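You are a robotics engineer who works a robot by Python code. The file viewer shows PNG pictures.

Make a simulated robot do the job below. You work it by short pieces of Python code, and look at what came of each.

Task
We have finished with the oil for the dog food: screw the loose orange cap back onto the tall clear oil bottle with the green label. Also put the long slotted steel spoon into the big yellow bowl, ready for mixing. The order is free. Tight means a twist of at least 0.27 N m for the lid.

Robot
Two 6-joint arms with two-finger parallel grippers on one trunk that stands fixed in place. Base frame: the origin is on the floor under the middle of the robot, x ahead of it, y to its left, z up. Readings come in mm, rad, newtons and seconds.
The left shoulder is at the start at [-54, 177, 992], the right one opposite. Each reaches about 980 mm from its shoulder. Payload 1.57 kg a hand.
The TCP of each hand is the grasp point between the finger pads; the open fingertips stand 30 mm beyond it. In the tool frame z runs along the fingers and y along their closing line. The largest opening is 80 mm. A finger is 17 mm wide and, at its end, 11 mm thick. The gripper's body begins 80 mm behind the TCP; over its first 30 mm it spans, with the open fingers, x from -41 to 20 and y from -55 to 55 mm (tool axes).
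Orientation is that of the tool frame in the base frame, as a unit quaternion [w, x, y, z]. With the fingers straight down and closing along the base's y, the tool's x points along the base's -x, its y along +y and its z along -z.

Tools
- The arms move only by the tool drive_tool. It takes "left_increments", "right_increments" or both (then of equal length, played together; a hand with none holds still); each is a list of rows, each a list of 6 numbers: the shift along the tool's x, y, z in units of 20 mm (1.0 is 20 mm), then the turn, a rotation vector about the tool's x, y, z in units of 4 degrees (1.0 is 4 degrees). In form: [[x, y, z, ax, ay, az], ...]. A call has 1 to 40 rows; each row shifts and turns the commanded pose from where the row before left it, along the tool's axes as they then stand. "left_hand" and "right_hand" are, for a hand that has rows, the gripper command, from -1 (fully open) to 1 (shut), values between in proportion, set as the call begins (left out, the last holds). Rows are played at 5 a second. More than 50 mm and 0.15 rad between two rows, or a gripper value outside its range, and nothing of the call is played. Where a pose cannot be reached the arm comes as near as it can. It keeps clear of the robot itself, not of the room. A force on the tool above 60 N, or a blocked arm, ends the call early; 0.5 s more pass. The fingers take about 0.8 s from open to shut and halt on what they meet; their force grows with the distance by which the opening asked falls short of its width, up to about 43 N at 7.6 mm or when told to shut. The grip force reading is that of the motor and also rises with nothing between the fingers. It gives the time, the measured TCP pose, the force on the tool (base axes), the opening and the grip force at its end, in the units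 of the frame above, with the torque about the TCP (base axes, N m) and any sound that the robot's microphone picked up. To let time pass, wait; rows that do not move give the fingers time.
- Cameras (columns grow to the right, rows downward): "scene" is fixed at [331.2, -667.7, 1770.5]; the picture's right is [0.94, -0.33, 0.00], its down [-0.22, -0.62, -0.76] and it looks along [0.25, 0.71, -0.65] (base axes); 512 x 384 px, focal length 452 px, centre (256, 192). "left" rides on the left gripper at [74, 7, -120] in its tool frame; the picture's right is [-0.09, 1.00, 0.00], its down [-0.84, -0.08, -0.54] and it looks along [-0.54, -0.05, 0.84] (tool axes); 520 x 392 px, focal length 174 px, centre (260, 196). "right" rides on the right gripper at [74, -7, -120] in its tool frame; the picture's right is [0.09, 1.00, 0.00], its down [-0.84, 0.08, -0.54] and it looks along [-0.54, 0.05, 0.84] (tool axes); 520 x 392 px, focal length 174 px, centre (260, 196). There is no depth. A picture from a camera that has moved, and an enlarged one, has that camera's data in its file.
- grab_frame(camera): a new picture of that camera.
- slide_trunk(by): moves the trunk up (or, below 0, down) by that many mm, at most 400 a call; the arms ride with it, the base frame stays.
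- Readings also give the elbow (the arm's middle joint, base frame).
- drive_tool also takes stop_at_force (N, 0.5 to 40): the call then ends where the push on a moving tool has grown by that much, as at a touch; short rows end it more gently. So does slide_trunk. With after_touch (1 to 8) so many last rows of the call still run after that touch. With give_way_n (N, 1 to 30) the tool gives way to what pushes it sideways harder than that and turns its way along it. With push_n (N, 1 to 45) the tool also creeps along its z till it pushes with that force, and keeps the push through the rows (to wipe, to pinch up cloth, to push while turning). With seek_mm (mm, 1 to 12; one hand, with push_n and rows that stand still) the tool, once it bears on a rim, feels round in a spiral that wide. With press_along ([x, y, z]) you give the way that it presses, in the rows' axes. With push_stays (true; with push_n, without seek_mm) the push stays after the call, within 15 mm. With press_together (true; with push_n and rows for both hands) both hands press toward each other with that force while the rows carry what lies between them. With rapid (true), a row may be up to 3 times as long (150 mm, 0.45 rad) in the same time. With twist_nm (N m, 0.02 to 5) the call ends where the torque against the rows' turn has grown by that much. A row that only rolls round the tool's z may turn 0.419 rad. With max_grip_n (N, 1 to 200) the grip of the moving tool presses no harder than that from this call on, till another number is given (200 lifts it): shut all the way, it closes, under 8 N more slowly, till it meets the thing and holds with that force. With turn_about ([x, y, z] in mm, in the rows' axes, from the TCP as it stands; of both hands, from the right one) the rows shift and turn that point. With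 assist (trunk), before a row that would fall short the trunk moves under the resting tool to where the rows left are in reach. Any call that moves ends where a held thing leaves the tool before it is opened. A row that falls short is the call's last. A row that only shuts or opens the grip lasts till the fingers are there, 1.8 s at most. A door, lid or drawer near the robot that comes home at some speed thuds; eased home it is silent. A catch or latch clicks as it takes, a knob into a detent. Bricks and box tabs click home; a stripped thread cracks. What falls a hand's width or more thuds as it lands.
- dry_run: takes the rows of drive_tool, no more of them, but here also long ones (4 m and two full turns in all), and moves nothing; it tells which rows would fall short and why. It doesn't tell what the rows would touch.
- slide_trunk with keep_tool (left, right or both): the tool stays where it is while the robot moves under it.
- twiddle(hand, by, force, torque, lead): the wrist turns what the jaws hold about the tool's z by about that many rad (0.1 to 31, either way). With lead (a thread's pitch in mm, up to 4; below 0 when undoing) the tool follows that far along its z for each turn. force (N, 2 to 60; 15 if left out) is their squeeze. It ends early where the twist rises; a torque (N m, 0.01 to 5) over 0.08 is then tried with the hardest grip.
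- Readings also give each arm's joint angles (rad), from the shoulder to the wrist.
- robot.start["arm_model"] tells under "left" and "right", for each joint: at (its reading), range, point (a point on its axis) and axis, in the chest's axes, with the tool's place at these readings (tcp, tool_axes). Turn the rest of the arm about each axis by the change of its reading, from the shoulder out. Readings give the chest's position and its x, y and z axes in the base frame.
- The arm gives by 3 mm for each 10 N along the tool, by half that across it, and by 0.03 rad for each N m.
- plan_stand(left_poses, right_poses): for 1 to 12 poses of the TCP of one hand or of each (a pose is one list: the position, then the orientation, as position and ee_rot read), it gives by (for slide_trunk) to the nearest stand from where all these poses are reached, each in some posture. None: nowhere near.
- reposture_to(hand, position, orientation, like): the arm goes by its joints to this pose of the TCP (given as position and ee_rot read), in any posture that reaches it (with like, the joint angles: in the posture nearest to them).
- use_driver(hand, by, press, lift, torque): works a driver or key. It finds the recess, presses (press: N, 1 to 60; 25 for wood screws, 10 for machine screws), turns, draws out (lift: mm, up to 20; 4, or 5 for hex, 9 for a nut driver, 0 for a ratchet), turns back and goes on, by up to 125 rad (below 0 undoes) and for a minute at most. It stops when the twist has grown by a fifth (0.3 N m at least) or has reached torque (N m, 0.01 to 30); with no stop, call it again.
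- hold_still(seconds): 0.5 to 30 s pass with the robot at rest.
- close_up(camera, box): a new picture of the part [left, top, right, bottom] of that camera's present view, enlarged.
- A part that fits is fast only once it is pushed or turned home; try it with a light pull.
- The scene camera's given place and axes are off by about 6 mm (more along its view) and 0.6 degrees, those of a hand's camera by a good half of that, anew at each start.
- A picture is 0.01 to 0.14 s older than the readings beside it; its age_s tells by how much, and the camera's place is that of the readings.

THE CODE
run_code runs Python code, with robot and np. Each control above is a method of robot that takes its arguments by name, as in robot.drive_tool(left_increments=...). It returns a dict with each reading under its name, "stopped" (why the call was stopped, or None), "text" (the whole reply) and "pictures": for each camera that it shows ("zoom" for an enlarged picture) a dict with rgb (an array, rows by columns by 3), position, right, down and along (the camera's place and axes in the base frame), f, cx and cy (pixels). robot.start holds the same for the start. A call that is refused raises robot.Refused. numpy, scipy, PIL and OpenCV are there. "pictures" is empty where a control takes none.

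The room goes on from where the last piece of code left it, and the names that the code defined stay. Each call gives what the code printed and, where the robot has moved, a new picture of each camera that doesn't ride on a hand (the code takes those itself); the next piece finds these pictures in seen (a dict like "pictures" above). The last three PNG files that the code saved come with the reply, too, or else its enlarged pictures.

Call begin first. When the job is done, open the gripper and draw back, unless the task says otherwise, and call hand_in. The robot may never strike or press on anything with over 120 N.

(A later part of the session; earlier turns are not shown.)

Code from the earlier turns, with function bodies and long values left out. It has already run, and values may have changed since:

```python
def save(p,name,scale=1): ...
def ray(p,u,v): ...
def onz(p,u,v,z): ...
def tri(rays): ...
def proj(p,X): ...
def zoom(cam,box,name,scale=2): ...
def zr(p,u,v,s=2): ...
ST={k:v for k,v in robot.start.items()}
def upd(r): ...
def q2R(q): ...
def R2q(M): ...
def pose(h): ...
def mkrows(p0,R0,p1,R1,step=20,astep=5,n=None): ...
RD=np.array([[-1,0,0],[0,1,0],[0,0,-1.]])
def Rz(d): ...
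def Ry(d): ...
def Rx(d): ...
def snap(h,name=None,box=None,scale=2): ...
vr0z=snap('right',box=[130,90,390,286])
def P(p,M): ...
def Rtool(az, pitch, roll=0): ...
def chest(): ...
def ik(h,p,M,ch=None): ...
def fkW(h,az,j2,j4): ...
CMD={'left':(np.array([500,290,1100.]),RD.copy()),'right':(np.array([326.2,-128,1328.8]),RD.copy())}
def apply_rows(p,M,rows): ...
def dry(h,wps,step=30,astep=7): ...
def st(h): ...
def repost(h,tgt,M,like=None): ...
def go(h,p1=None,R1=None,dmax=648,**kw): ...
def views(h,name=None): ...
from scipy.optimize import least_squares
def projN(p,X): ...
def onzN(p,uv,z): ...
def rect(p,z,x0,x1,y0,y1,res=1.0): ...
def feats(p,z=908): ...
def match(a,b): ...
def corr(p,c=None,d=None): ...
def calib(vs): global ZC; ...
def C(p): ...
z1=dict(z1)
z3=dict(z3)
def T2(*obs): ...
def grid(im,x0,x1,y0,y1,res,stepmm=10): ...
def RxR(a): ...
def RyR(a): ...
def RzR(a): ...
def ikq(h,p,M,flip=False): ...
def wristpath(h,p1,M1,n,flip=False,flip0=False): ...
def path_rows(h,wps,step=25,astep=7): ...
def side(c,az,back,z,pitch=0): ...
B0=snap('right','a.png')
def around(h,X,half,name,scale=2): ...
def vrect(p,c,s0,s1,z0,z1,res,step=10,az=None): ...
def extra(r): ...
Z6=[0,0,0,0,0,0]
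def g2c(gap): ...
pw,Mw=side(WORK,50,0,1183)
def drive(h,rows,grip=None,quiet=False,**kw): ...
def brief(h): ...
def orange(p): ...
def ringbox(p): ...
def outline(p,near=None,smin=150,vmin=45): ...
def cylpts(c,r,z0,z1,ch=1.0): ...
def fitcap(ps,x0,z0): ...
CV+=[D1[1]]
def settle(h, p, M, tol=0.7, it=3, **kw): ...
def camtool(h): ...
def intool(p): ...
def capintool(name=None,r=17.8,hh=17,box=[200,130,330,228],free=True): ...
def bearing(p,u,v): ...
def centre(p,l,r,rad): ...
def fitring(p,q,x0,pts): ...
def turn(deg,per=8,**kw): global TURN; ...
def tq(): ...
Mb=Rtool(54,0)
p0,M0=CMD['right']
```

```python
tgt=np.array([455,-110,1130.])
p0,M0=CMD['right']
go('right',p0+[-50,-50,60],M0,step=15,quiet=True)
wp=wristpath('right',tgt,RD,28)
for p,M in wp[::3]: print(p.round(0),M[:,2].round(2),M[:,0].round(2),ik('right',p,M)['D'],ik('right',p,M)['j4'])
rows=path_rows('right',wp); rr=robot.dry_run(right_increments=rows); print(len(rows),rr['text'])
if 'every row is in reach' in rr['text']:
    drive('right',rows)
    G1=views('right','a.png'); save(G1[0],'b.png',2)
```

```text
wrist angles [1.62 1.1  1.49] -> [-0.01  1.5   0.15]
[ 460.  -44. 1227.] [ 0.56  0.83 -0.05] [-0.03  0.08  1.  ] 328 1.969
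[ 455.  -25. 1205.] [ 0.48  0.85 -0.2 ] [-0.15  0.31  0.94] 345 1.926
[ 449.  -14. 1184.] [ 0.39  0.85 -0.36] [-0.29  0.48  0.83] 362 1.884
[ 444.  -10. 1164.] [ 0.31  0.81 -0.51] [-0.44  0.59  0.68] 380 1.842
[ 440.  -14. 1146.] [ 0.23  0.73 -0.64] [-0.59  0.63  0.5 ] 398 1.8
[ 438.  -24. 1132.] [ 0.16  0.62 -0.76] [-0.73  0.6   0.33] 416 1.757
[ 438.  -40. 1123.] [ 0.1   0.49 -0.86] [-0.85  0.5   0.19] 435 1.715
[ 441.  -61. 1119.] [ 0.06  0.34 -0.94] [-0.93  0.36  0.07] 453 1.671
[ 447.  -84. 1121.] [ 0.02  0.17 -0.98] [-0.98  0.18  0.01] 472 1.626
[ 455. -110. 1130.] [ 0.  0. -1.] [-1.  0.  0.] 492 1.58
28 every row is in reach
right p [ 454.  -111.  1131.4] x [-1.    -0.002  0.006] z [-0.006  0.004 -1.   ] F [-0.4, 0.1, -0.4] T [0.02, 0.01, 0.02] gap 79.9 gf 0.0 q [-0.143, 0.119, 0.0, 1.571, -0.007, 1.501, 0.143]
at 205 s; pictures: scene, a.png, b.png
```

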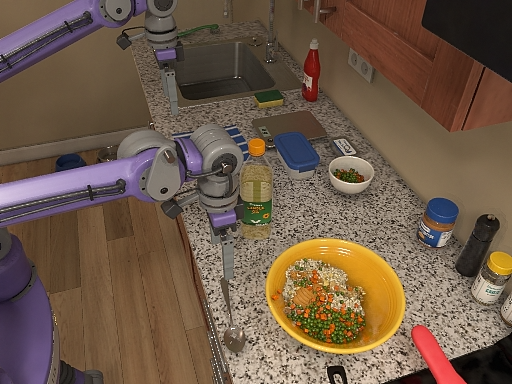

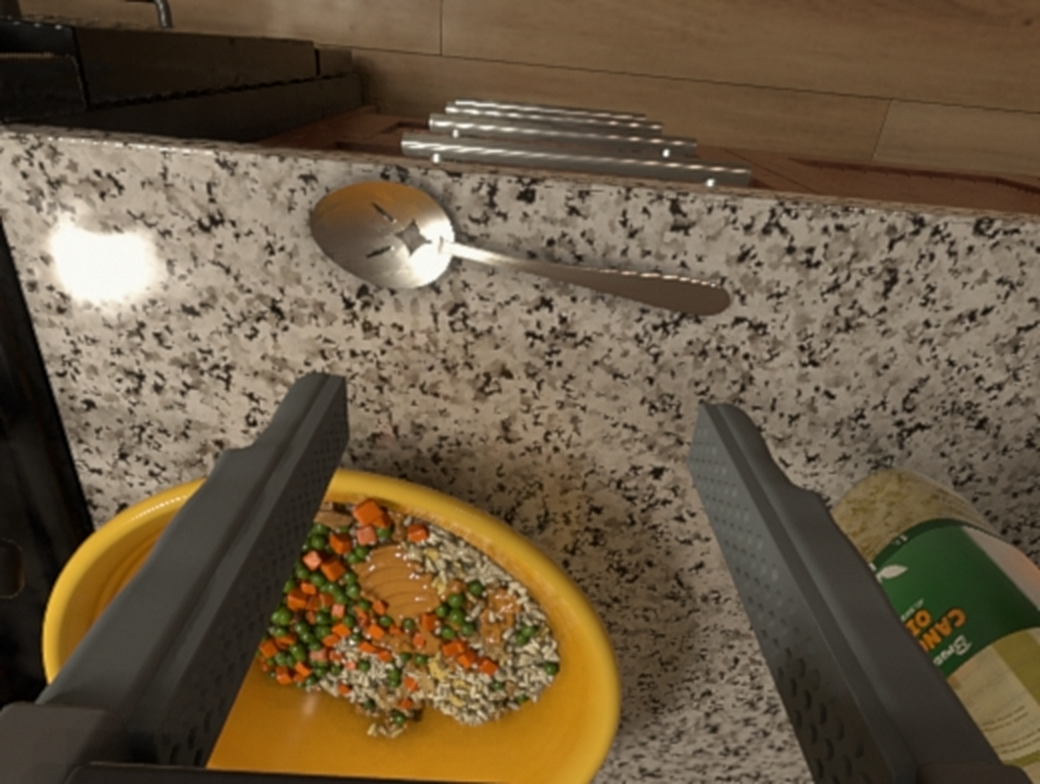

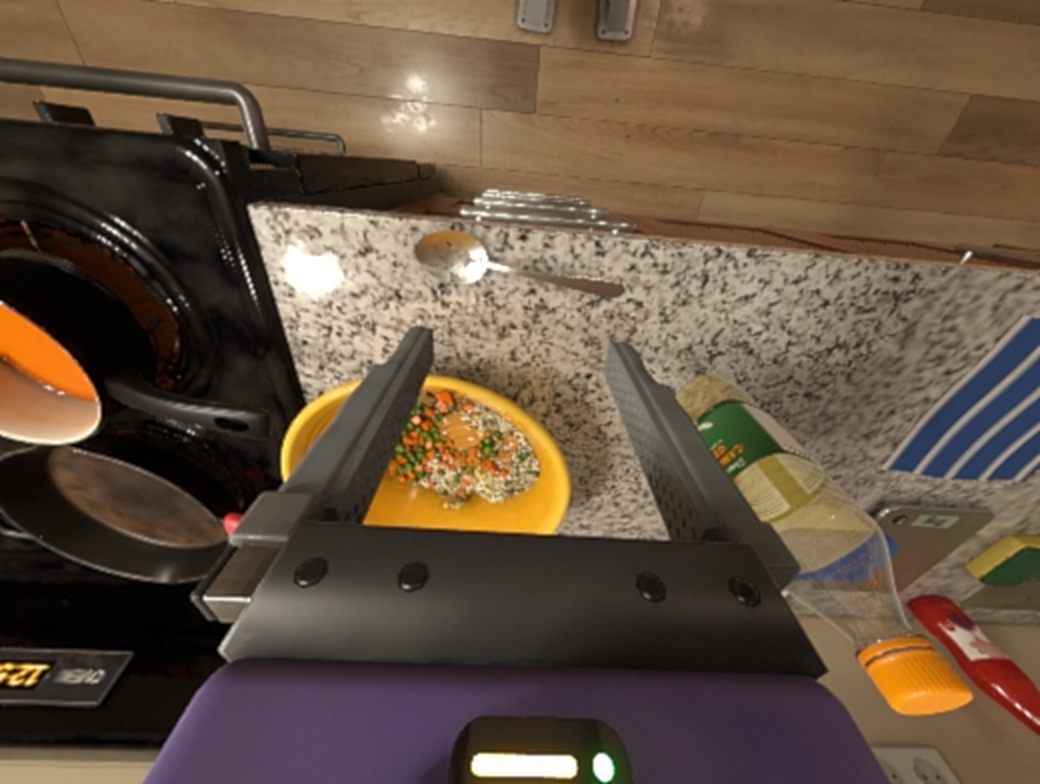

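```python
go('right',[560,-190,1170],RD,step=15)
G2=views('right'); G2w=snap('right','a.png',box=[150,110,370,276])
go('right',[570,-130,1170],Rtool(0,70,180),step=15)
G3=views('right'); G3w=snap('right','b.png',box=[130,40,390,236])
GS=snap('scene','c.png',box=[250,230,420,360])
```

```text
right p [ 558.2 -190.6 1170.7] x [-1.     0.002  0.006] z [-0.006  0.004 -1.   ] F [0.0, 1.4, -0.6] T [0.01, -0.02, 0.0] gap 79.9 gf 0.0 q [0.028, 0.44, 0.0, 1.323, 0.005, 1.501, -0.026]
right p [ 568.2 -129.6 1171. ] x [-0.94   0.001 -0.341] z [ 0.341 -0.006 -0.94 ] F [-0.8, 1.0, -0.5] T [0.01, 0.0, 0.01] gap 79.9 gf 0.1 q [-0.098, 0.225, 0.0, 1.459, -0.049, 1.154, 0.112]
at 210 s; pictures: scene, a.png, b.png, c.png
```

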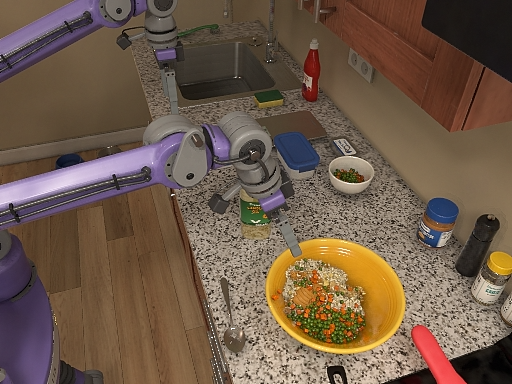

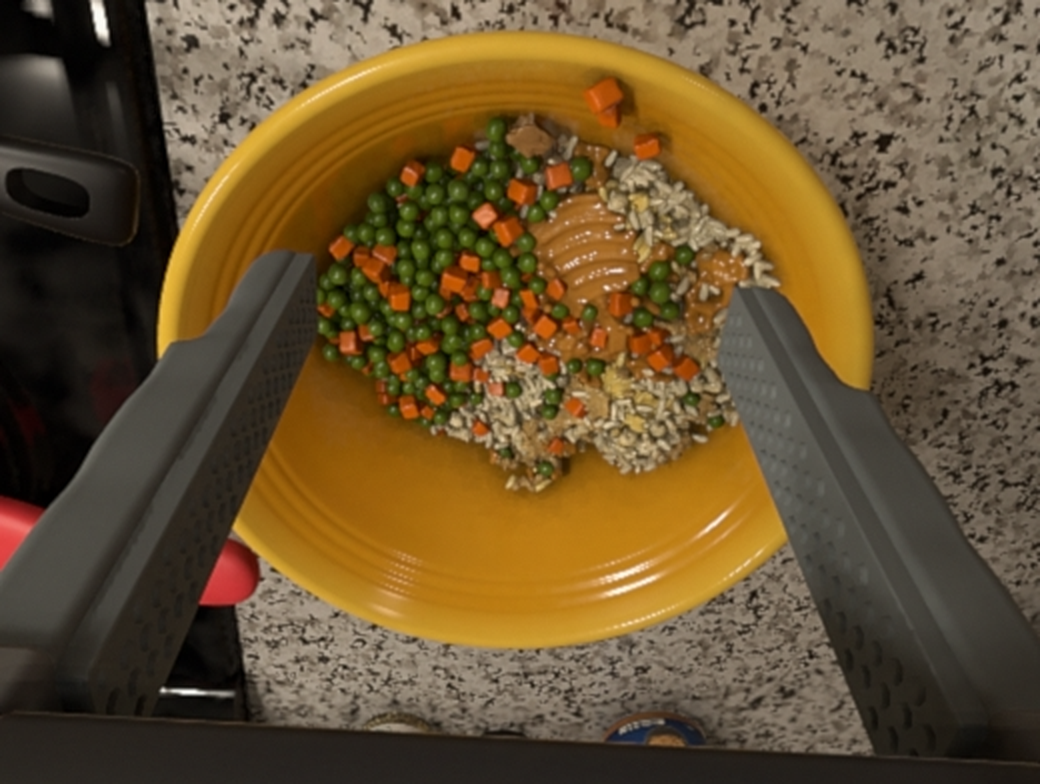

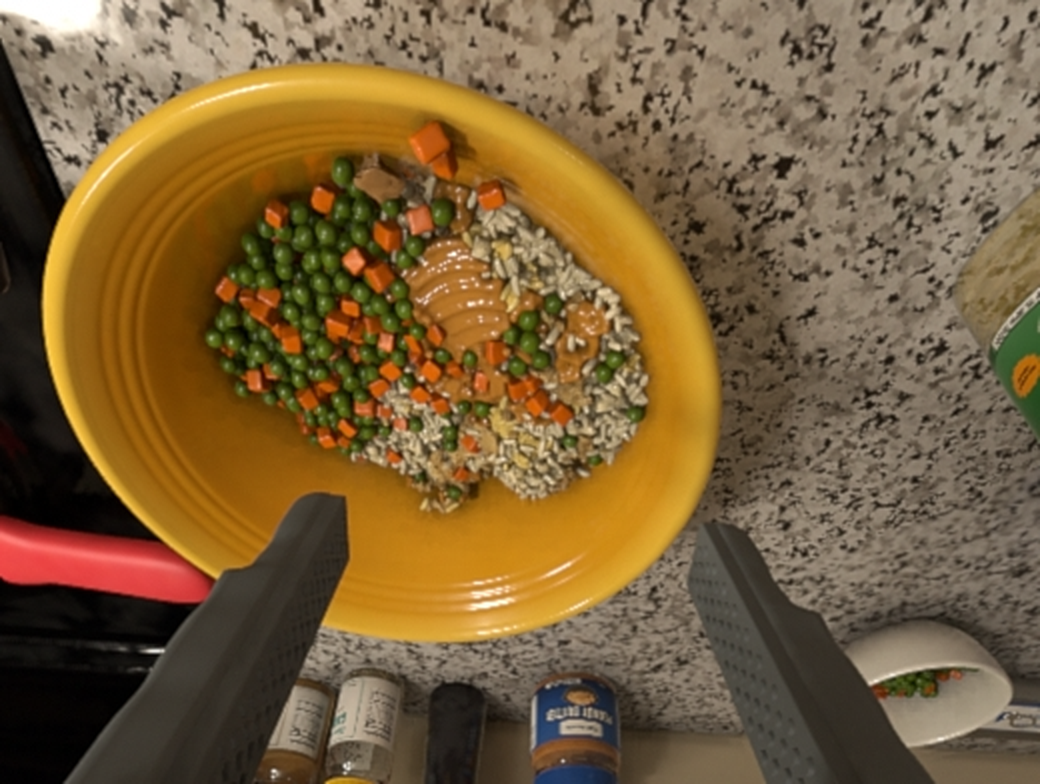

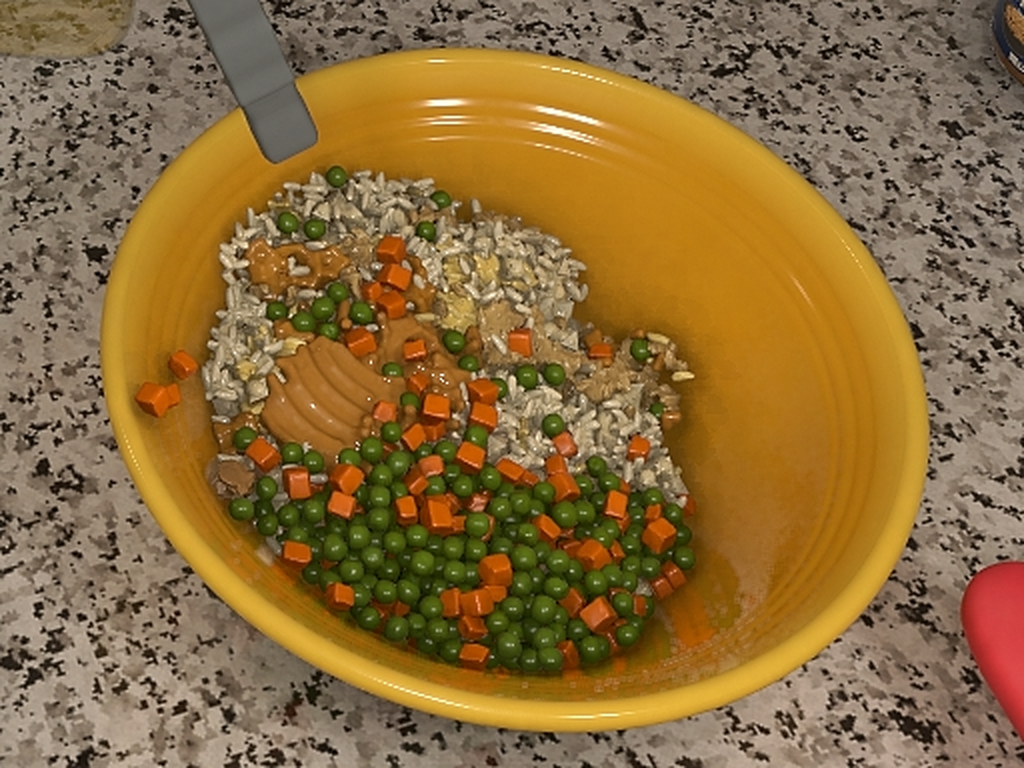

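```python
CV+=[G1[1],G2[1],G3[1]]; calib(CV); G2w['dv']=G2[1]['dv']; G3w['dv']=G3[1]['dv']; z3['dv']=vr0z['dv']
rimobs=[(G2w,[(520,32),(350,66),(230,160),(165,290),(240,535),(380,620),(520,648),(680,617),(780,548),(872,340),(820,180),(680,66)]),
        (G3w,[(330,63),(150,112),(50,260),(70,420),(200,572),(460,641),(640,575),(720,400),(660,215),(500,100)]),
        (GS,[(480,48),(250,100),(110,280),(130,470),(300,660),(580,731),(800,668),(928,440),(850,230),(680,95)])]
def f(x):
    return np.concatenate([np.linalg.norm(onzN(C(p),np.array(pts)/2,x[2])[:,:2]-x[:2],axis=1)-x[3] for p,pts in rimobs])
s=least_squares(f,[650,-190,1010,140]); print('rim',s.x.round(1),np.abs(s.fun).max().round(1)); RIM=s.x
for nm,o in dict(pea_far=((545,468),(454,493),(641,349)),carrot_far=((556,447),(464,474),(600,351)),carrot_mid=((575,407),(469,443),(520,342)),
   pea_c=((596,367),(482,409),(454,341)),carrot_l=((686,368),(561,412),(391,249)),pea_near=((496,128),(343,169),(241,508)),carrot_hi=((604,95),(430,142),(153,399)),
   pea_left=((716,421),(636,412),(336,177)),carrot_r=((341,247),(227,290),(474,656)),carrot_r2=((408,408),(327,438),(659,535)),carrot_c=((499,327),(390,372),(470,456)),carrot_pb=((620,303),(495,353),(360,342))).items():
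    print(nm,end=' '); T2((G2w,*o[0]),(G3w,*o[1]),(GS,*o[2]))
print('spoon')
sp_tip=T2((z1,402,708),(z3,146,350),(G1[1],310,220))
sp_root=T2((z1,366,496),(z3,362,380),(G1[1],443,246))
sp_end=T2((z1,283,62),(z3,850,463),(G1[1],731,299))
sp_star=T2((z1,376,554),(z3,313,369),(G1[1],412,237))
```

```text
pairs 81 [(0, 1, 120), (0, 2, 120), (0, 3, 120), (0, 4, 120), (0, 5, 120), (0, 6, 120), (0, 7, 120), (0, 8, 120), (0, 9, 17), (0, 10, 120), (0, 11, 120), (0, 12, 120), (0, 13, 76), (1, 2, 120), (1, 3, 120), (1, 4, 120), (1, 5, 120), (1, 6, 120), (1, 7, 120), (1, 8, 120), (1, 10, 120), (1, 11, 120), (1, 12, 120), (1, 13, 101), (2, 3, 120), (2, 4, 120), (2, 5, 120), (2, 6, 89), (2, 7, 120), (2, 8, 120), (2, 9, 15), (2, 10, 120), (2, 11, 120), (2, 12, 120), (2, 13, 92), (3, 4, 120), (3, 5, 120), (3, 6, 88), (3, 7, 120), (3, 8, 120), (3, 10, 120), (3, 11, 120), (3, 12, 120), (3, 13, 120), (4, 5, 120), (4, 6, 117), (4, 7, 120), (4, 8, 120), (4, 10, 120), (4, 11, 120), (4, 12, 120), (4, 13, 120), (5, 6, 120), (5, 7, 120), (5, 8, 120), (5, 10, 120), (5, 11, 120), (5, 12, 120), (5, 13, 120), (6, 7, 120)]
zc 911.8 +- 0.9 rms 0.23
left [-4.78  0.35 -1.15  0.27 -0.09 -0.26] +- [0.71 0.52 1.   0.04 0.05 0.06]
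right [ 0.23  0.19  2.42 -0.18 -0.29  0.44] +- [0.55 0.45 1.05 0.04 0.05 0.06]
scene [ 1.62  0.4   9.71 -0.3  -0.36 -0.64] +- [1.14 0.64 1.38 0.02 0.05 0.04]
dv [[-0.48 -0.18  0.2   0.04 -0.04  0.05]
 [ 0.49 -0.33  0.18  0.01  0.02 -0.15]
 [ 0.06  0.42  0.4  -0.07 -0.04  0.07]
 [ 0.92 -0.59  0.33  0.01  0.12 -0.04]
 [-0.93 -0.44 -0.46  0.04 -0.03  0.05]
 [-0.55  0.28 -0.78 -0.04 -0.05 -0.02]
 [-0.37  0.31  0.6   0.02 -0.02  0.04]
 [ 0.   -0.    0.    0.    0.    0.  ]
 [-0.    0.   -0.   -0.   -0.   -0.  ]
 [ 0.1  -0.22  0.1   0.01 -0.01  0.02]
 [ 0.29  0.85  0.09  0.02  0.01  0.03]
 [ 0.16  0.22  0.02  0.03  0.07  0.05]
 [ 0.06 -0.04  0.32 -0.03 -0.05  0.01]
 [ 0.06 -0.26 -0.95 -0.05 -0.01 -0.08]]
rim [ 665.9 -183.1 1014.3  140.1] 3.8
pea_far [ 736.1 -163.   958.7] [0.4 0.1 0.4]
carrot_far [ 722.6 -158.1  957.5] [0.9 0.7 0.3]
carrot_mid [ 689.8 -154.1  971.4] [0.1 0.1 0.1]
pea_c [ 666.2 -147.9  974.5] [0.2 0.2 0.1]
carrot_l [ 656.5 -111.   986.2] [0.3 0.5 0.3]
pea_near [ 562.2 -198.5  990.3] [0.3 0.3 0.4]
carrot_hi [ 542.5 -165.  1015.8] [0.1 0.  0.1]
pea_left [ 647.4  -91.7 1011.3] [20.  14.7  6.2]
carrot_r [ 622.1 -260.3  966.1] [0.1 0.5 0.4]
carrot_r2 [ 707.5 -232.5  954.3] [0.6 0.6 0.4]
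carrot_c [ 652.3 -191.9  970.5] [0.5 0.7 0.2]
carrot_pb [ 630.7 -143.1  982.6] [0.3 0.5 0.2]
spoon
[ 452.3 -204.7  923.1] [0.8 1.3 0.6]
[ 459.4 -145.8  918.4] [0.6 0.3 0.3]
[475.5  -5.4 911.7] [1.8 0.5 1.3]
[ 457.8 -160.   915.7] [0.4 0.5 0.8]
at 210 s; pictures: none, as the robot has not moved
```

```python
print('cabinet underside',[ (lambda o,d:(o+d*(xx-o[0])/d[0]).round(0))(*ray(C(B0),590/2,45/2)) for xx in (1030,1060)])
go('right',[470,-110,1130],RD,step=15,quiet=True)
go('right',[400,-95,1010],RD,step=12)
upd(robot.hold_still(seconds=0.6))
H1=around('right',[463,-105,916],110,'a.png')
go('right',[455,-95,1060],RD,step=12,quiet=True)
hd=(sp_end-sp_tip)[:2]; hd/=np.linalg.norm(hd); yaw=np.degrees(np.arctan2(hd[1],hd[0]))-180; print(hd,yaw)
RS=Rz(yaw)@RD
go('right',[467,-78,1040],RS,astep=6,grip=g2c(40))
upd(robot.hold_still(seconds=0.6))
H2=around('right',[463,-95,916],120,'b.png')
```

```text
cabinet underside [array([1030.,  478., 1407.]), array([1060.,  506., 1416.])]
   measured - cmd [-3.1  0.2  1.1]
right p [ 398.6  -94.9 1010.2] x [-1.     0.002 -0.   ] z [-0.    -0.004 -1.   ] F [-0.2, 0.4, 0.5] T [0.02, -0.02, -0.01] gap 79.9 gf 0.0 q [-0.201, 0.066, 0.0, 1.981, -0.017, 1.499, 0.204]
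[0.1156064 0.9932951] -96.63860234787595
right p [ 467.2  -77.7 1041.4] x [ 0.12   0.993 -0.003] z [-0.    -0.003 -1.   ] F [0.3, -0.4, -0.4] T [0.02, 0.01, -0.02] gap 40.1 gf 0.1 q [-0.208, 0.223, 0.0, 1.838, -0.019, 1.501, 1.899]
at 222 s; pictures: scene, a.png, b.png
```

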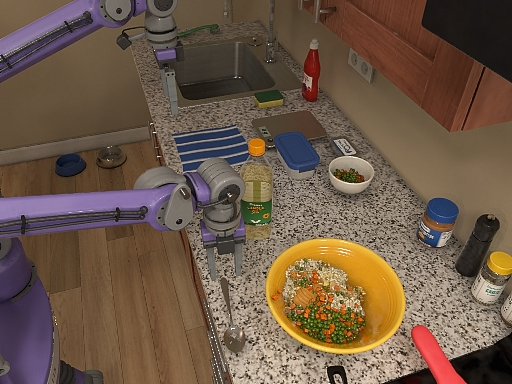

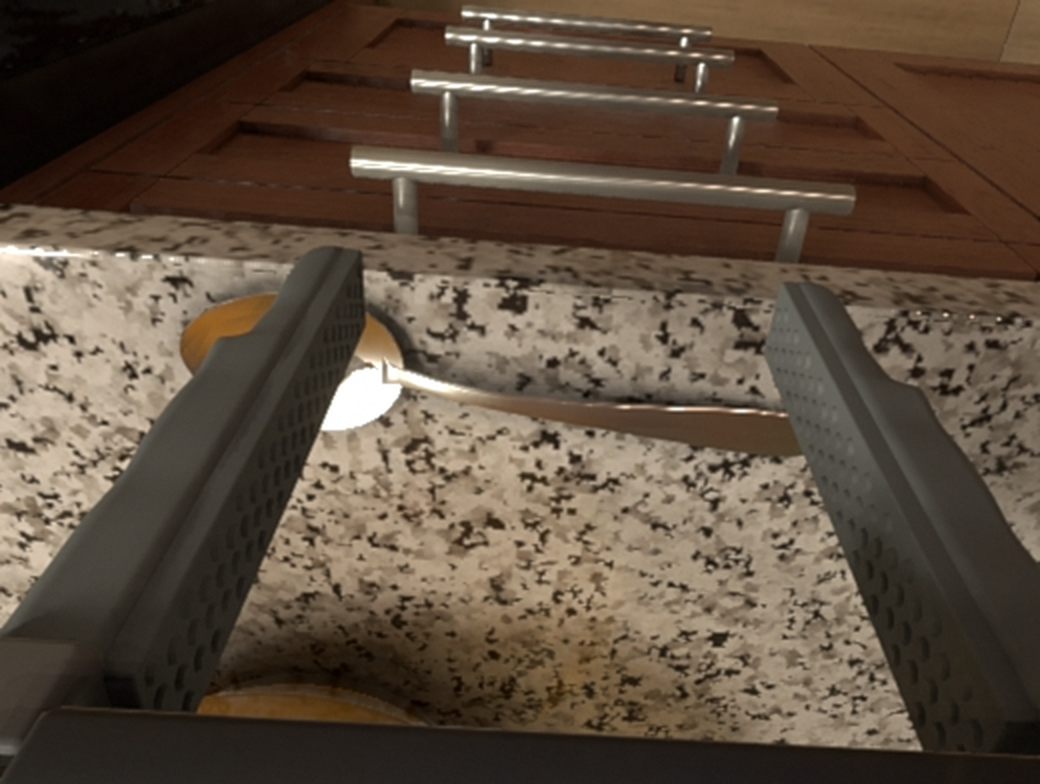

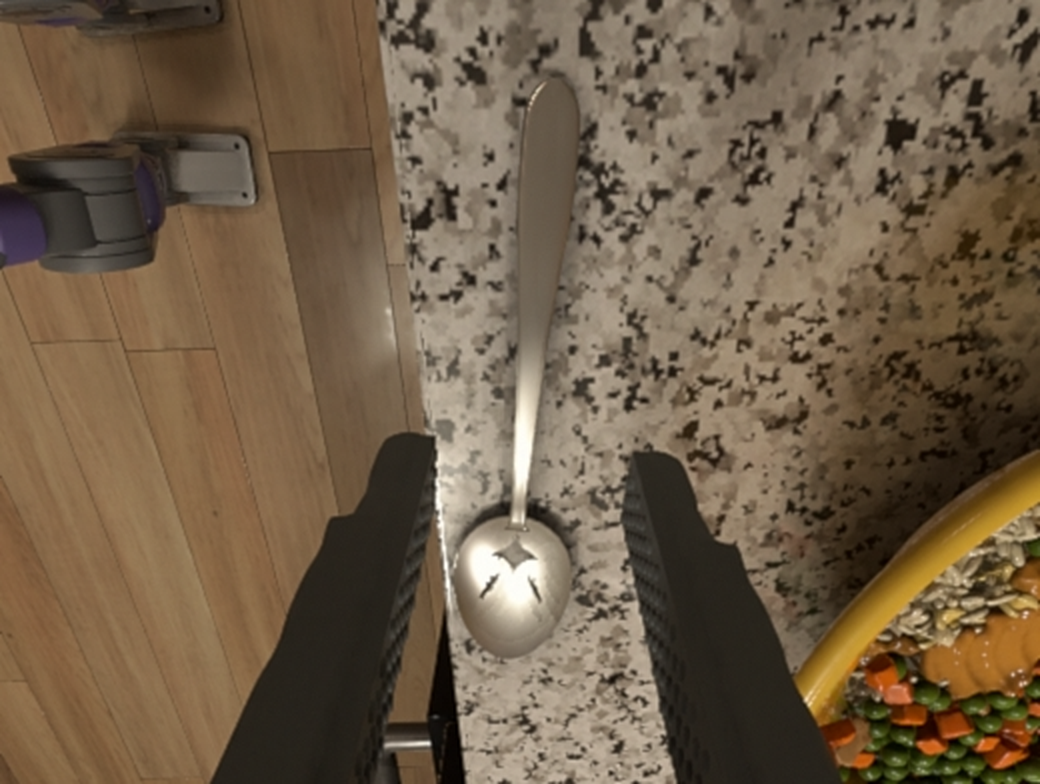

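```python
# vertical plane through the spoon from the top view
top=[(553,78,0),(548,150,58),(544,230,53),(535,310,35),(528,390,25),(520,480,17),(517,525,16)]
Pt=np.array([onz(C(H2),u/2,v/2,919) for u,v,w in top])
for (u,v,w),X in zip(top,Pt): print(X.round(1),'width',round(np.linalg.norm(onz(C(H2),(u-w/2)/2,v/2,919)-onz(C(H2),(u+w/2)/2,v/2,919)),1))
A_=np.polyfit(Pt[:,1],Pt[:,0],1); print(A_)
for u,v in [(390,374),(440,389),(500,402),(560,412),(620,421),(700,429),(770,434)]:
    o,d=ray(C(H1),u/2,v/2); t=(A_[0]*o[1]+A_[1]-o[0])/(d[0]-A_[0]*d[1]); print((o+t*d).round(1))
```

```text
[474.8  -7.5 919. ] width 0.0
[473.1 -24.4 919. ] width 16.3
[471.6 -45.1 919. ] width 15.7
[468.3 -68.1 919. ] width 10.9
[465.2 -93.8 919. ] width 8.3
[ 461.3 -126.8  919. ] width 6.0
[ 459.4 -145.1  919. ] width 5.9
[1.14867187e-01 4.76045427e+02]
[ 459.5 -144.3  917.7]
[ 461.3 -128.8  921.3]
[ 463.4 -110.5  923. ]
[465.5 -92.2 923. ]
[467.6 -73.6 922.4]
[470.5 -47.9 919.4]
[473.3 -24.2 915.5]
at 222 s; pictures: none, as the robot has not moved
```

```python
GP=np.array([468.0,-70,944.5])
go('right',GP+[0,0,25],RS,step=10,grip=g2c(30),quiet=True)
go('right',GP,RS,step=3,stop_at_force=4)
upd(robot.hold_still(seconds=0.6)); brief('right')
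H3=snap('right','a.png',box=[160,60,360,260])
around('scene',[468,-90,950],70,'b.png')
```

```text
right p [467.4 -70.1 944.9] x [ 0.119  0.993 -0.003] z [-0.    -0.003 -1.   ] F [-0.3, -0.2, -0.4] T [0.0, 0.0, -0.01] gap 29.8 gf 0.0 q [-0.222, 0.36, 0.0, 2.121, -0.019, 1.501, 1.909]
right p [467.5 -70.  945.1] x [ 0.119  0.993 -0.003] z [-0.    -0.003 -1.   ] F [-0.3, -0.5, 0.1] T [0.01, 0.02, -0.02] gap 29.8 gf 0.1 q [-0.222, 0.36, 0.0, 2.121, -0.019, 1.501, 1.909]
at 227 s; pictures: scene, a.png, b.png
```

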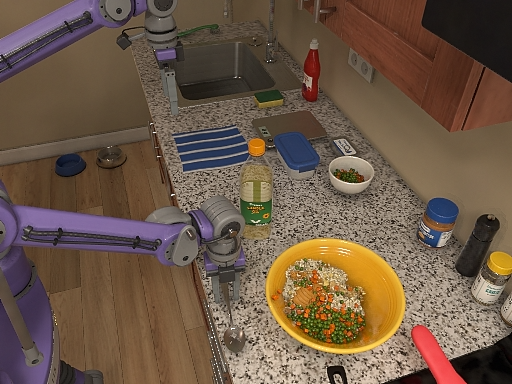

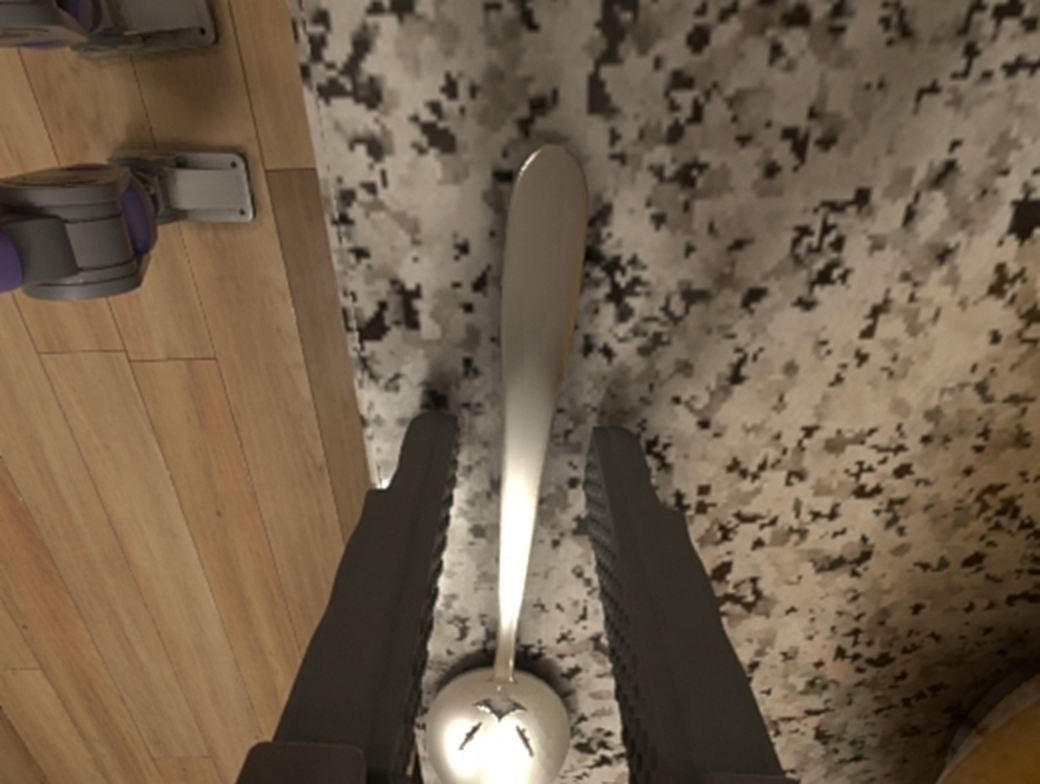

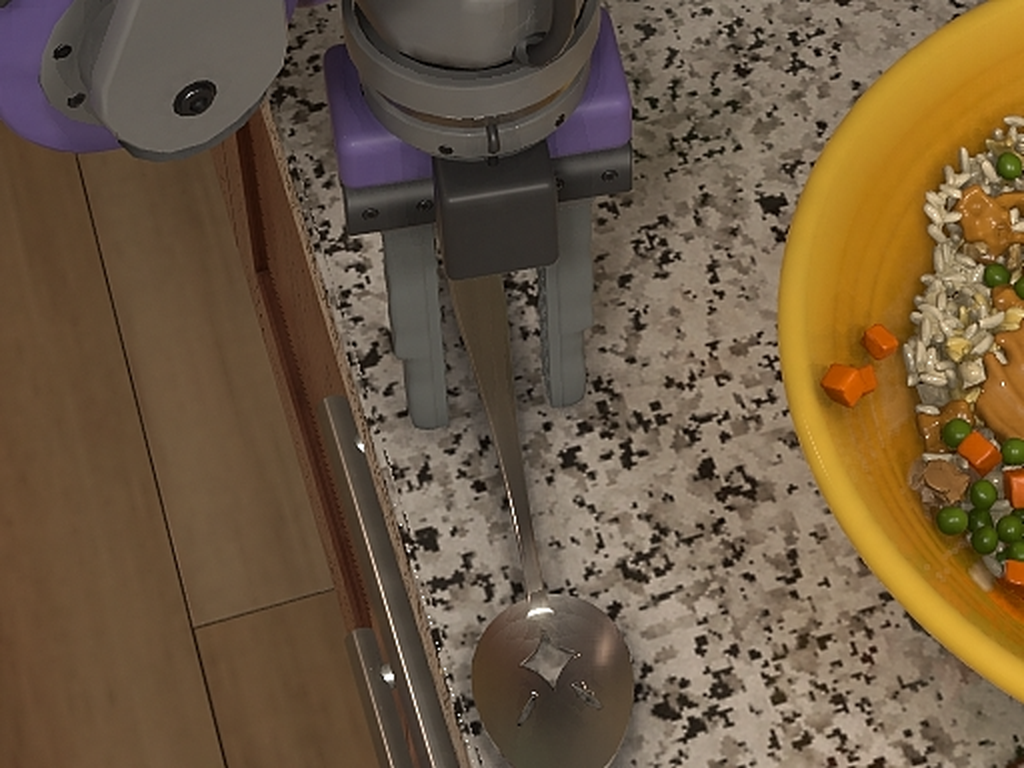

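```python
drive('right',[Z6]*8,grip=1,max_grip_n=6)
drive('right',[Z6]*5,grip=1,max_grip_n=35)
H4=snap('right',box=[160,60,360,260])
go('right',GP+[0,0,15],RS,step=3)
upd(robot.hold_still(seconds=1.5)); brief('right')
H5=snap('right','a.png',box=[160,60,360,260])
H6=around('scene',[468,-110,950],70,'b.png')
```

```text
right p [467.5 -70.  945.1] x [ 0.119  0.993 -0.003] z [-0.    -0.003 -1.   ] F [-0.6, -0.4, 0.0] T [-0.01, 0.0, 0.0] gap 11.3 gf 5.1 q [-0.222, 0.36, 0.0, 2.121, -0.019, 1.501, 1.909]
right p [467.5 -70.  945.1] x [ 0.119  0.993 -0.003] z [-0.    -0.003 -1.   ] F [-0.6, 0.5, -0.5] T [0.03, 0.0, -0.01] gap 10.2 gf 43.6 q [-0.222, 0.36, 0.0, 2.121, -0.019, 1.501, 1.909]
right p [467.7 -69.9 958.4] x [ 0.119  0.993 -0.003] z [-0.    -0.003 -1.   ] F [-0.2, -0.4, -0.5] T [0.04, 0.0, 0.01] gap 10.2 gf 42.6 q [-0.22, 0.335, 0.0, 2.08, -0.019, 1.501, 1.909]
right p [467.7 -69.8 958.2] x [ 0.119  0.993 -0.003] z [-0.    -0.003 -1.   ] F [0.7, -0.4, 0.1] T [0.0, 0.0, -0.03] gap 10.2 gf 43.0 q [-0.22, 0.335, 0.0, 2.08, -0.019, 1.501, 1.909]
at 234 s; pictures: scene, a.png, b.png
```

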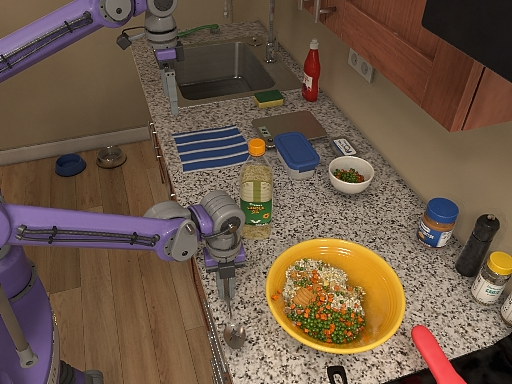

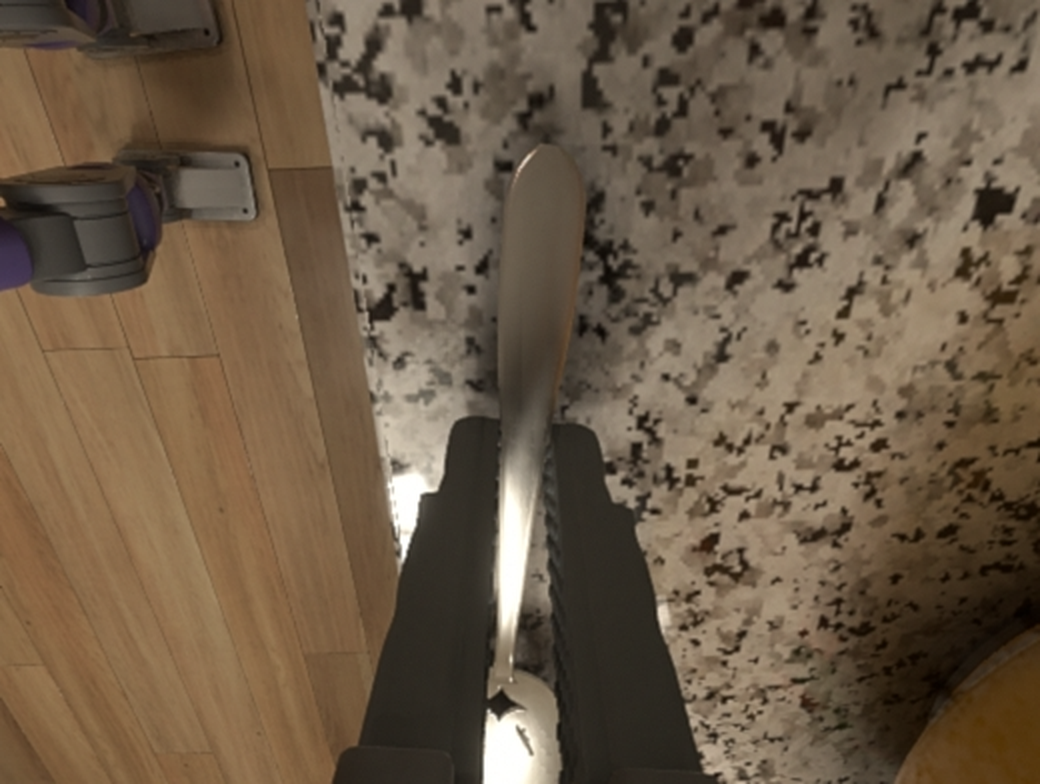

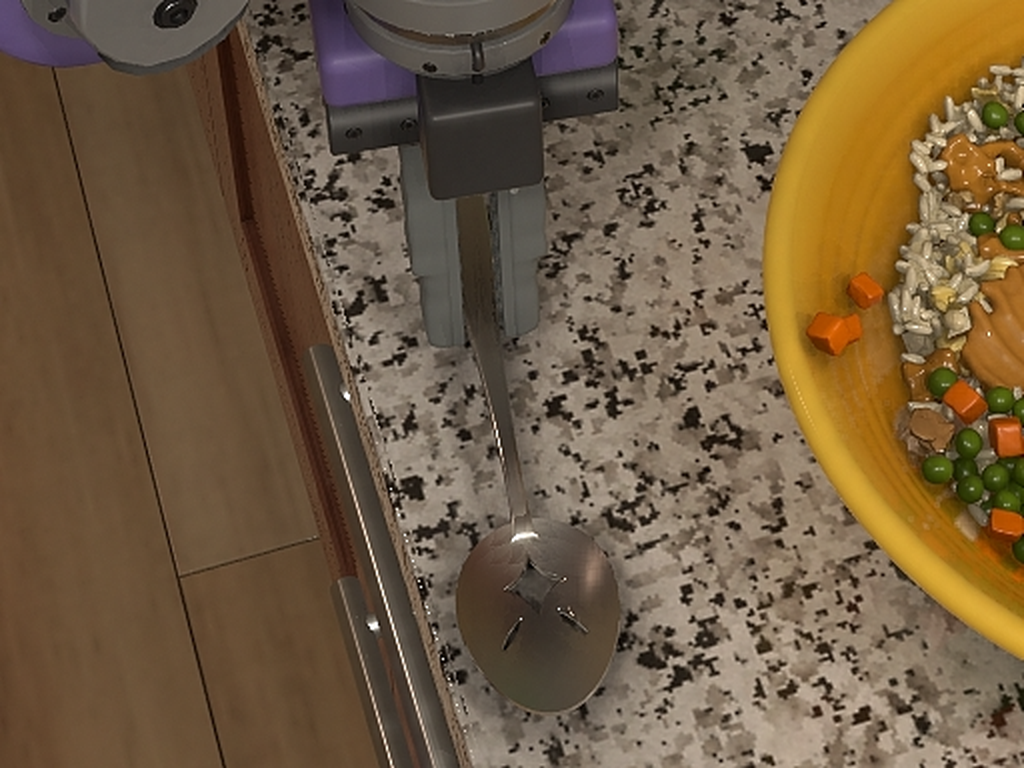

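```python
hd3=np.array([hd[0],hd[1],0]); BC=np.array([RIM[0],RIM[1],0])
RT=RS@Ry(20)
PH=BC+hd3*53+[0,0,1075]
dry('right',[([468,-70,1085],RS),([590,-120,1085],RS),(PH,RT)])
go('right',[468,-70,1085],RS,step=12,quiet=True)
go('right',[590,-120,1085],RS,step=12,quiet=True)
go('right',PH,RT,step=8,astep=2)
upd(robot.hold_still(seconds=0.6)); brief('right')
J1=snap('right','a.png',box=[130,50,390,270])
J2=snap('scene','b.png',box=[250,230,420,360])
```

```text
[ 468  -70 1085] {'D': 481.0, 'az': 0.225, 'j2': 0.195, 'j4': 1.705, 'j5': 0.017, 'j6': 1.499, 'elbow': array([  69., -162., 1377.]), 'W': array([ 468.,  -70., 1305.])}
    [ 590 -120 1085] {'D': 579.0, 'az': 0.096, 'j2': 0.539, 'j4': 1.544, 'j5': 0.007, 'j6': 1.497, 'elbow': array([ 176., -160., 1327.]), 'W': array([ 590., -120., 1305.])}
    [ 672. -130. 1075.] {'D': 633.0, 'az': -0.042, 'j2': 0.831, 'j4': 1.4, 'j5': -0.353, 'j6': 1.476, 'elbow': array([ 249., -188., 1258.]), 'W': array([ 663., -205., 1282.])}
13 every row is in reach
   measured - cmd [-0.6  0.7  2.5]
   measured - cmd [-2.4  0.1  0.8]
right p [ 671.2 -129.3 1074.9] x [0.109 0.935 0.338] z [ 0.042  0.335 -0.941] F [0.5, -0.7, 0.3] T [0.02, 0.01, -0.01] gap 10.2 gf 43.1 q [0.042, 0.824, 0.0, 1.401, 0.349, 1.475, 1.614]
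right p [ 671.3 -129.3 1074.8] x [0.106 0.935 0.338] z [ 0.041  0.335 -0.941] F [0.0, 0.0, 0.0] T [0.03, -0.01, -0.02] gap 10.2 gf 43.3 q [0.042, 0.824, 0.0, 1.401, 0.347, 1.475, 1.614]
at 243 s; pictures: scene, a.png, b.png
```

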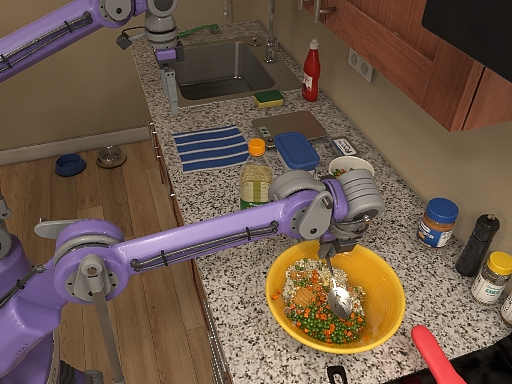

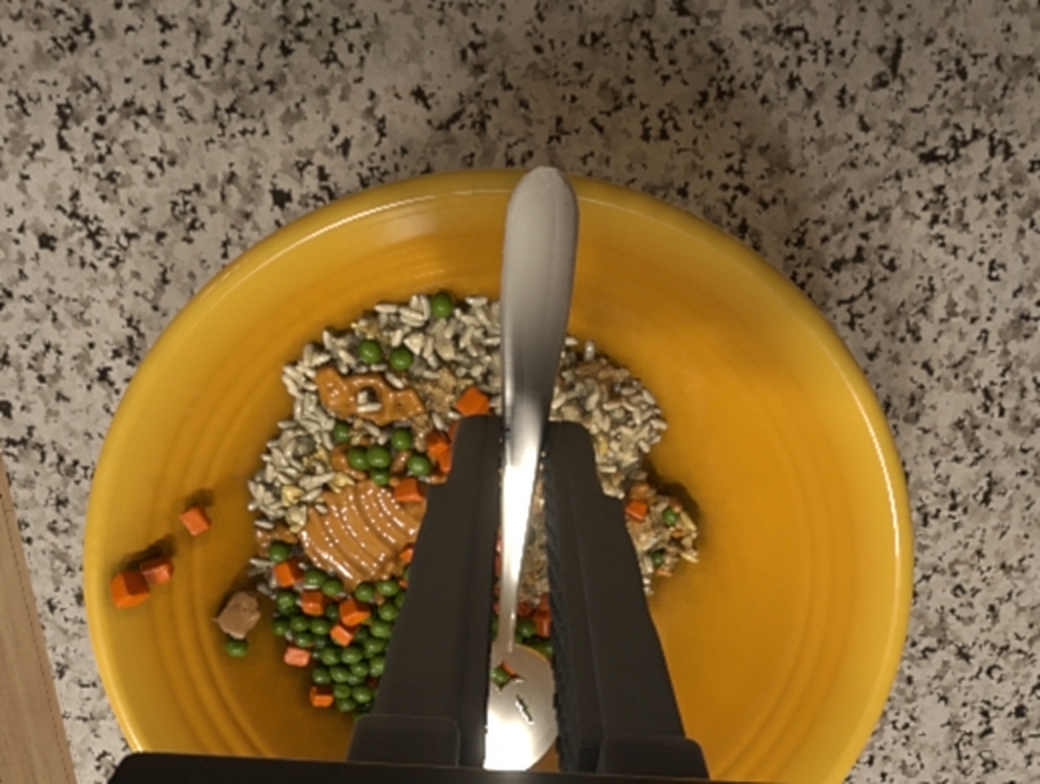

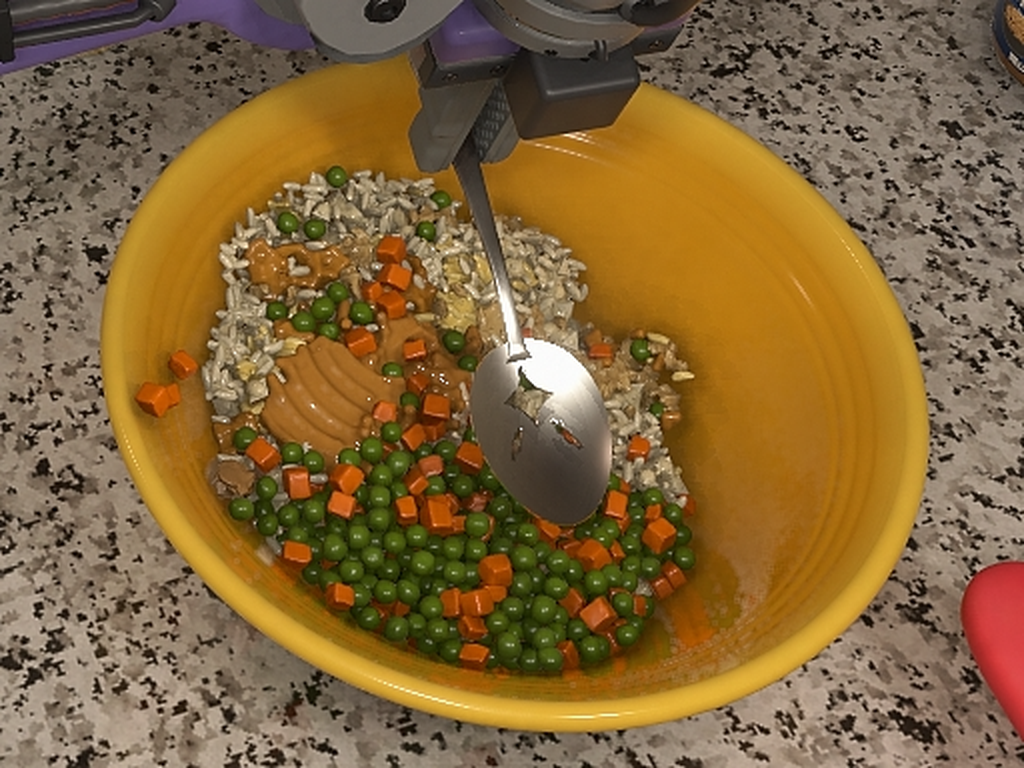

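```python
def ft():
    upd(robot.hold_still(seconds=0.5)); p,M=pose('right'); T=M.T@np.array(ST['right_ft_torque'])
    print('z',round(CMD['right'][0][2],1),'F',ST['right_contact_force'],'T tool',T.round(2)); return ST['right_contact_force'][2],T[1]
p0,M0=CMD['right']
r=go('right',p0+[0,0,-25],M0,step=4,stop_at_force=2.5,quiet=True); f,t=ft()
for i in range(9):
    if r['cut'] or abs(t)>0.08 or f>1.8: break
    p0,M0=CMD['right']; r=go('right',p0+[0,0,-3],M0,step=1.5,stop_at_force=2.5,quiet=True); f,t=ft()
J3=snap('right','a.png',box=[130,50,390,270])
J4=snap('scene','b.png',box=[250,230,420,360])
```

```text
measured - cmd [-2.9  0.6 -1.4]
z 1050.0 F [-1.0, 0.7, -0.8] T tool [ 0.02  0.01 -0.02]
   measured - cmd [-2.8  0.4  0.8]
z 1047.0 F [0.2, -0.3, 0.2] T tool [-0.    0.01 -0.02]
z 1044.0 F [-0.2, -0.7, 0.1] T tool [0.01 0.03 0.01]
z 1041.0 F [0.0, 0.1, -0.2] T tool [-0.03  0.    0.01]
z 1038.0 F [-0.3, 0.1, -0.2] T tool [-0.    0.01  0.01]
z 1035.0 F [0.8, 0.1, 0.3] T tool [ 0.02 -0.03 -0.01]
z 1032.0 F [0.4, -0.2, 0.8] T tool [-0.01 -0.11 -0.01]
at 254 s; pictures: scene, a.png, b.png
```

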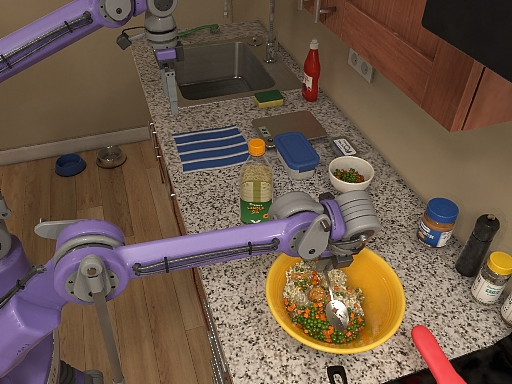

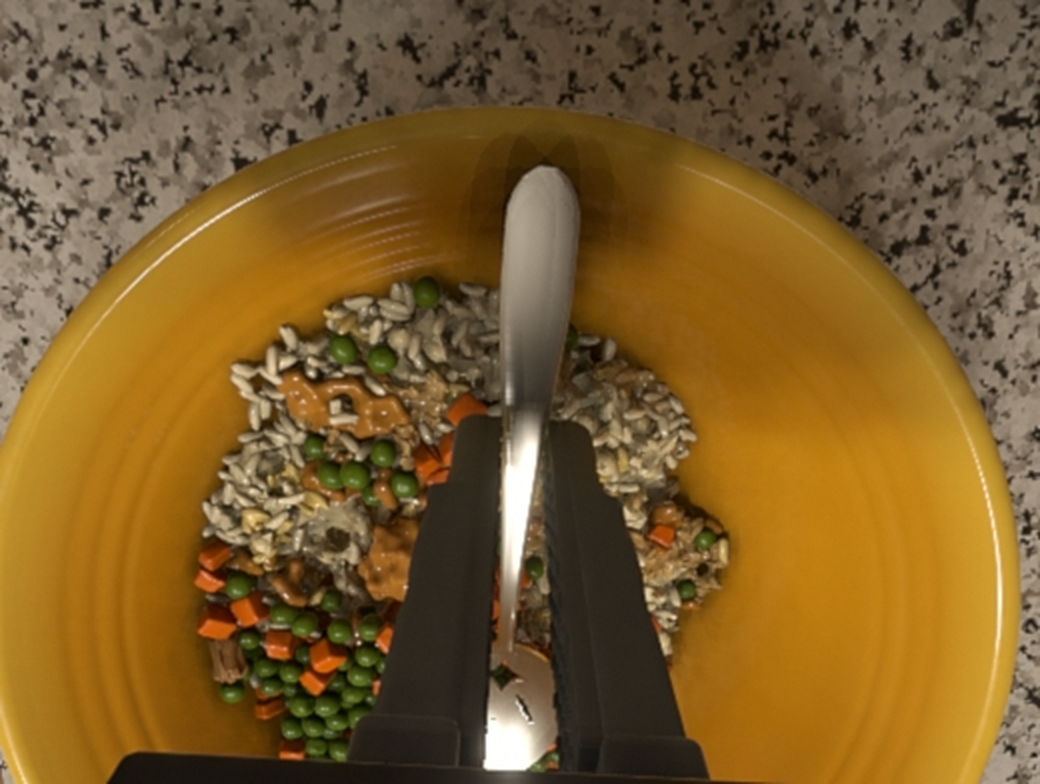

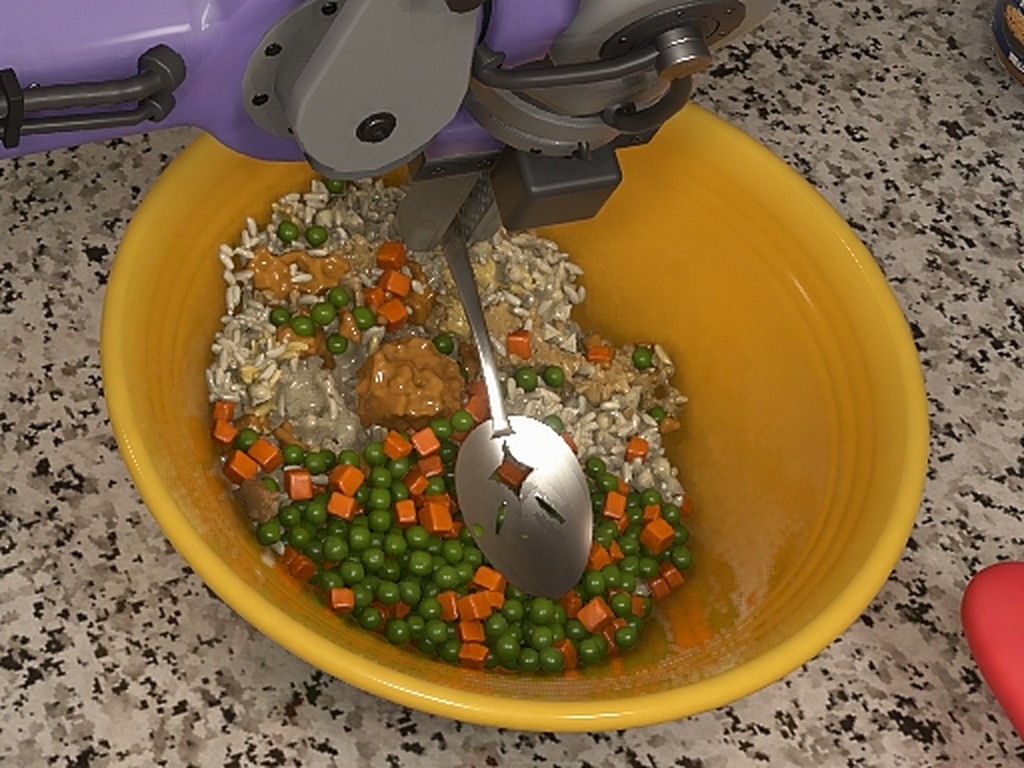

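```python
Hh=np.array([-103,0,33.]); He=np.array([65,0,33.])
def endinfo():
    p,M=CMD['right']; e=p+M@He; print('   end r',round(np.linalg.norm(e[:2]-RIM[:2]),1),'z',round(e[2],1))
endinfo()
p0,M0=CMD['right']; go('right',p0+hd3*2,M0,n=2,quiet=True); f,t0=ft()
for i in range(7):
    p0,M0=CMD['right']; M1=M0@Ry(-1); p1=p0+M0@Hh-M1@Hh
    r=go('right',p1,M1,n=2,quiet=True); f,t=ft(); endinfo()
    if f>2.0 or t>0.05: break
J3=snap('right','a.png',box=[130,50,390,270])
J4=snap('scene','b.png',box=[250,230,420,360])
```

```text
end r 125.4 z 1023.2
z 1032.0 F [-0.4, -1.0, 0.6] T tool [-0.01 -0.06  0.01]
z 1030.5 F [0.1, 0.7, 0.4] T tool [-0.   -0.04 -0.03]
   end r 128.3 z 1020.5
   measured - cmd [-3.1 -1.1  0.4]
z 1029.0 F [0.6, -0.1, -0.1] T tool [-0.01 -0.05 -0.01]
   end r 129.3 z 1017.7
z 1027.4 F [0.3, 0.2, -0.4] T tool [ 0.02 -0.06 -0.03]
   end r 130.2 z 1014.9
z 1025.9 F [-0.1, -2.2, 1.9] T tool [-0.02  0.12 -0.02]
   end r 131.0 z 1012.1
at 265 s; pictures: scene, a.png, b.png
```

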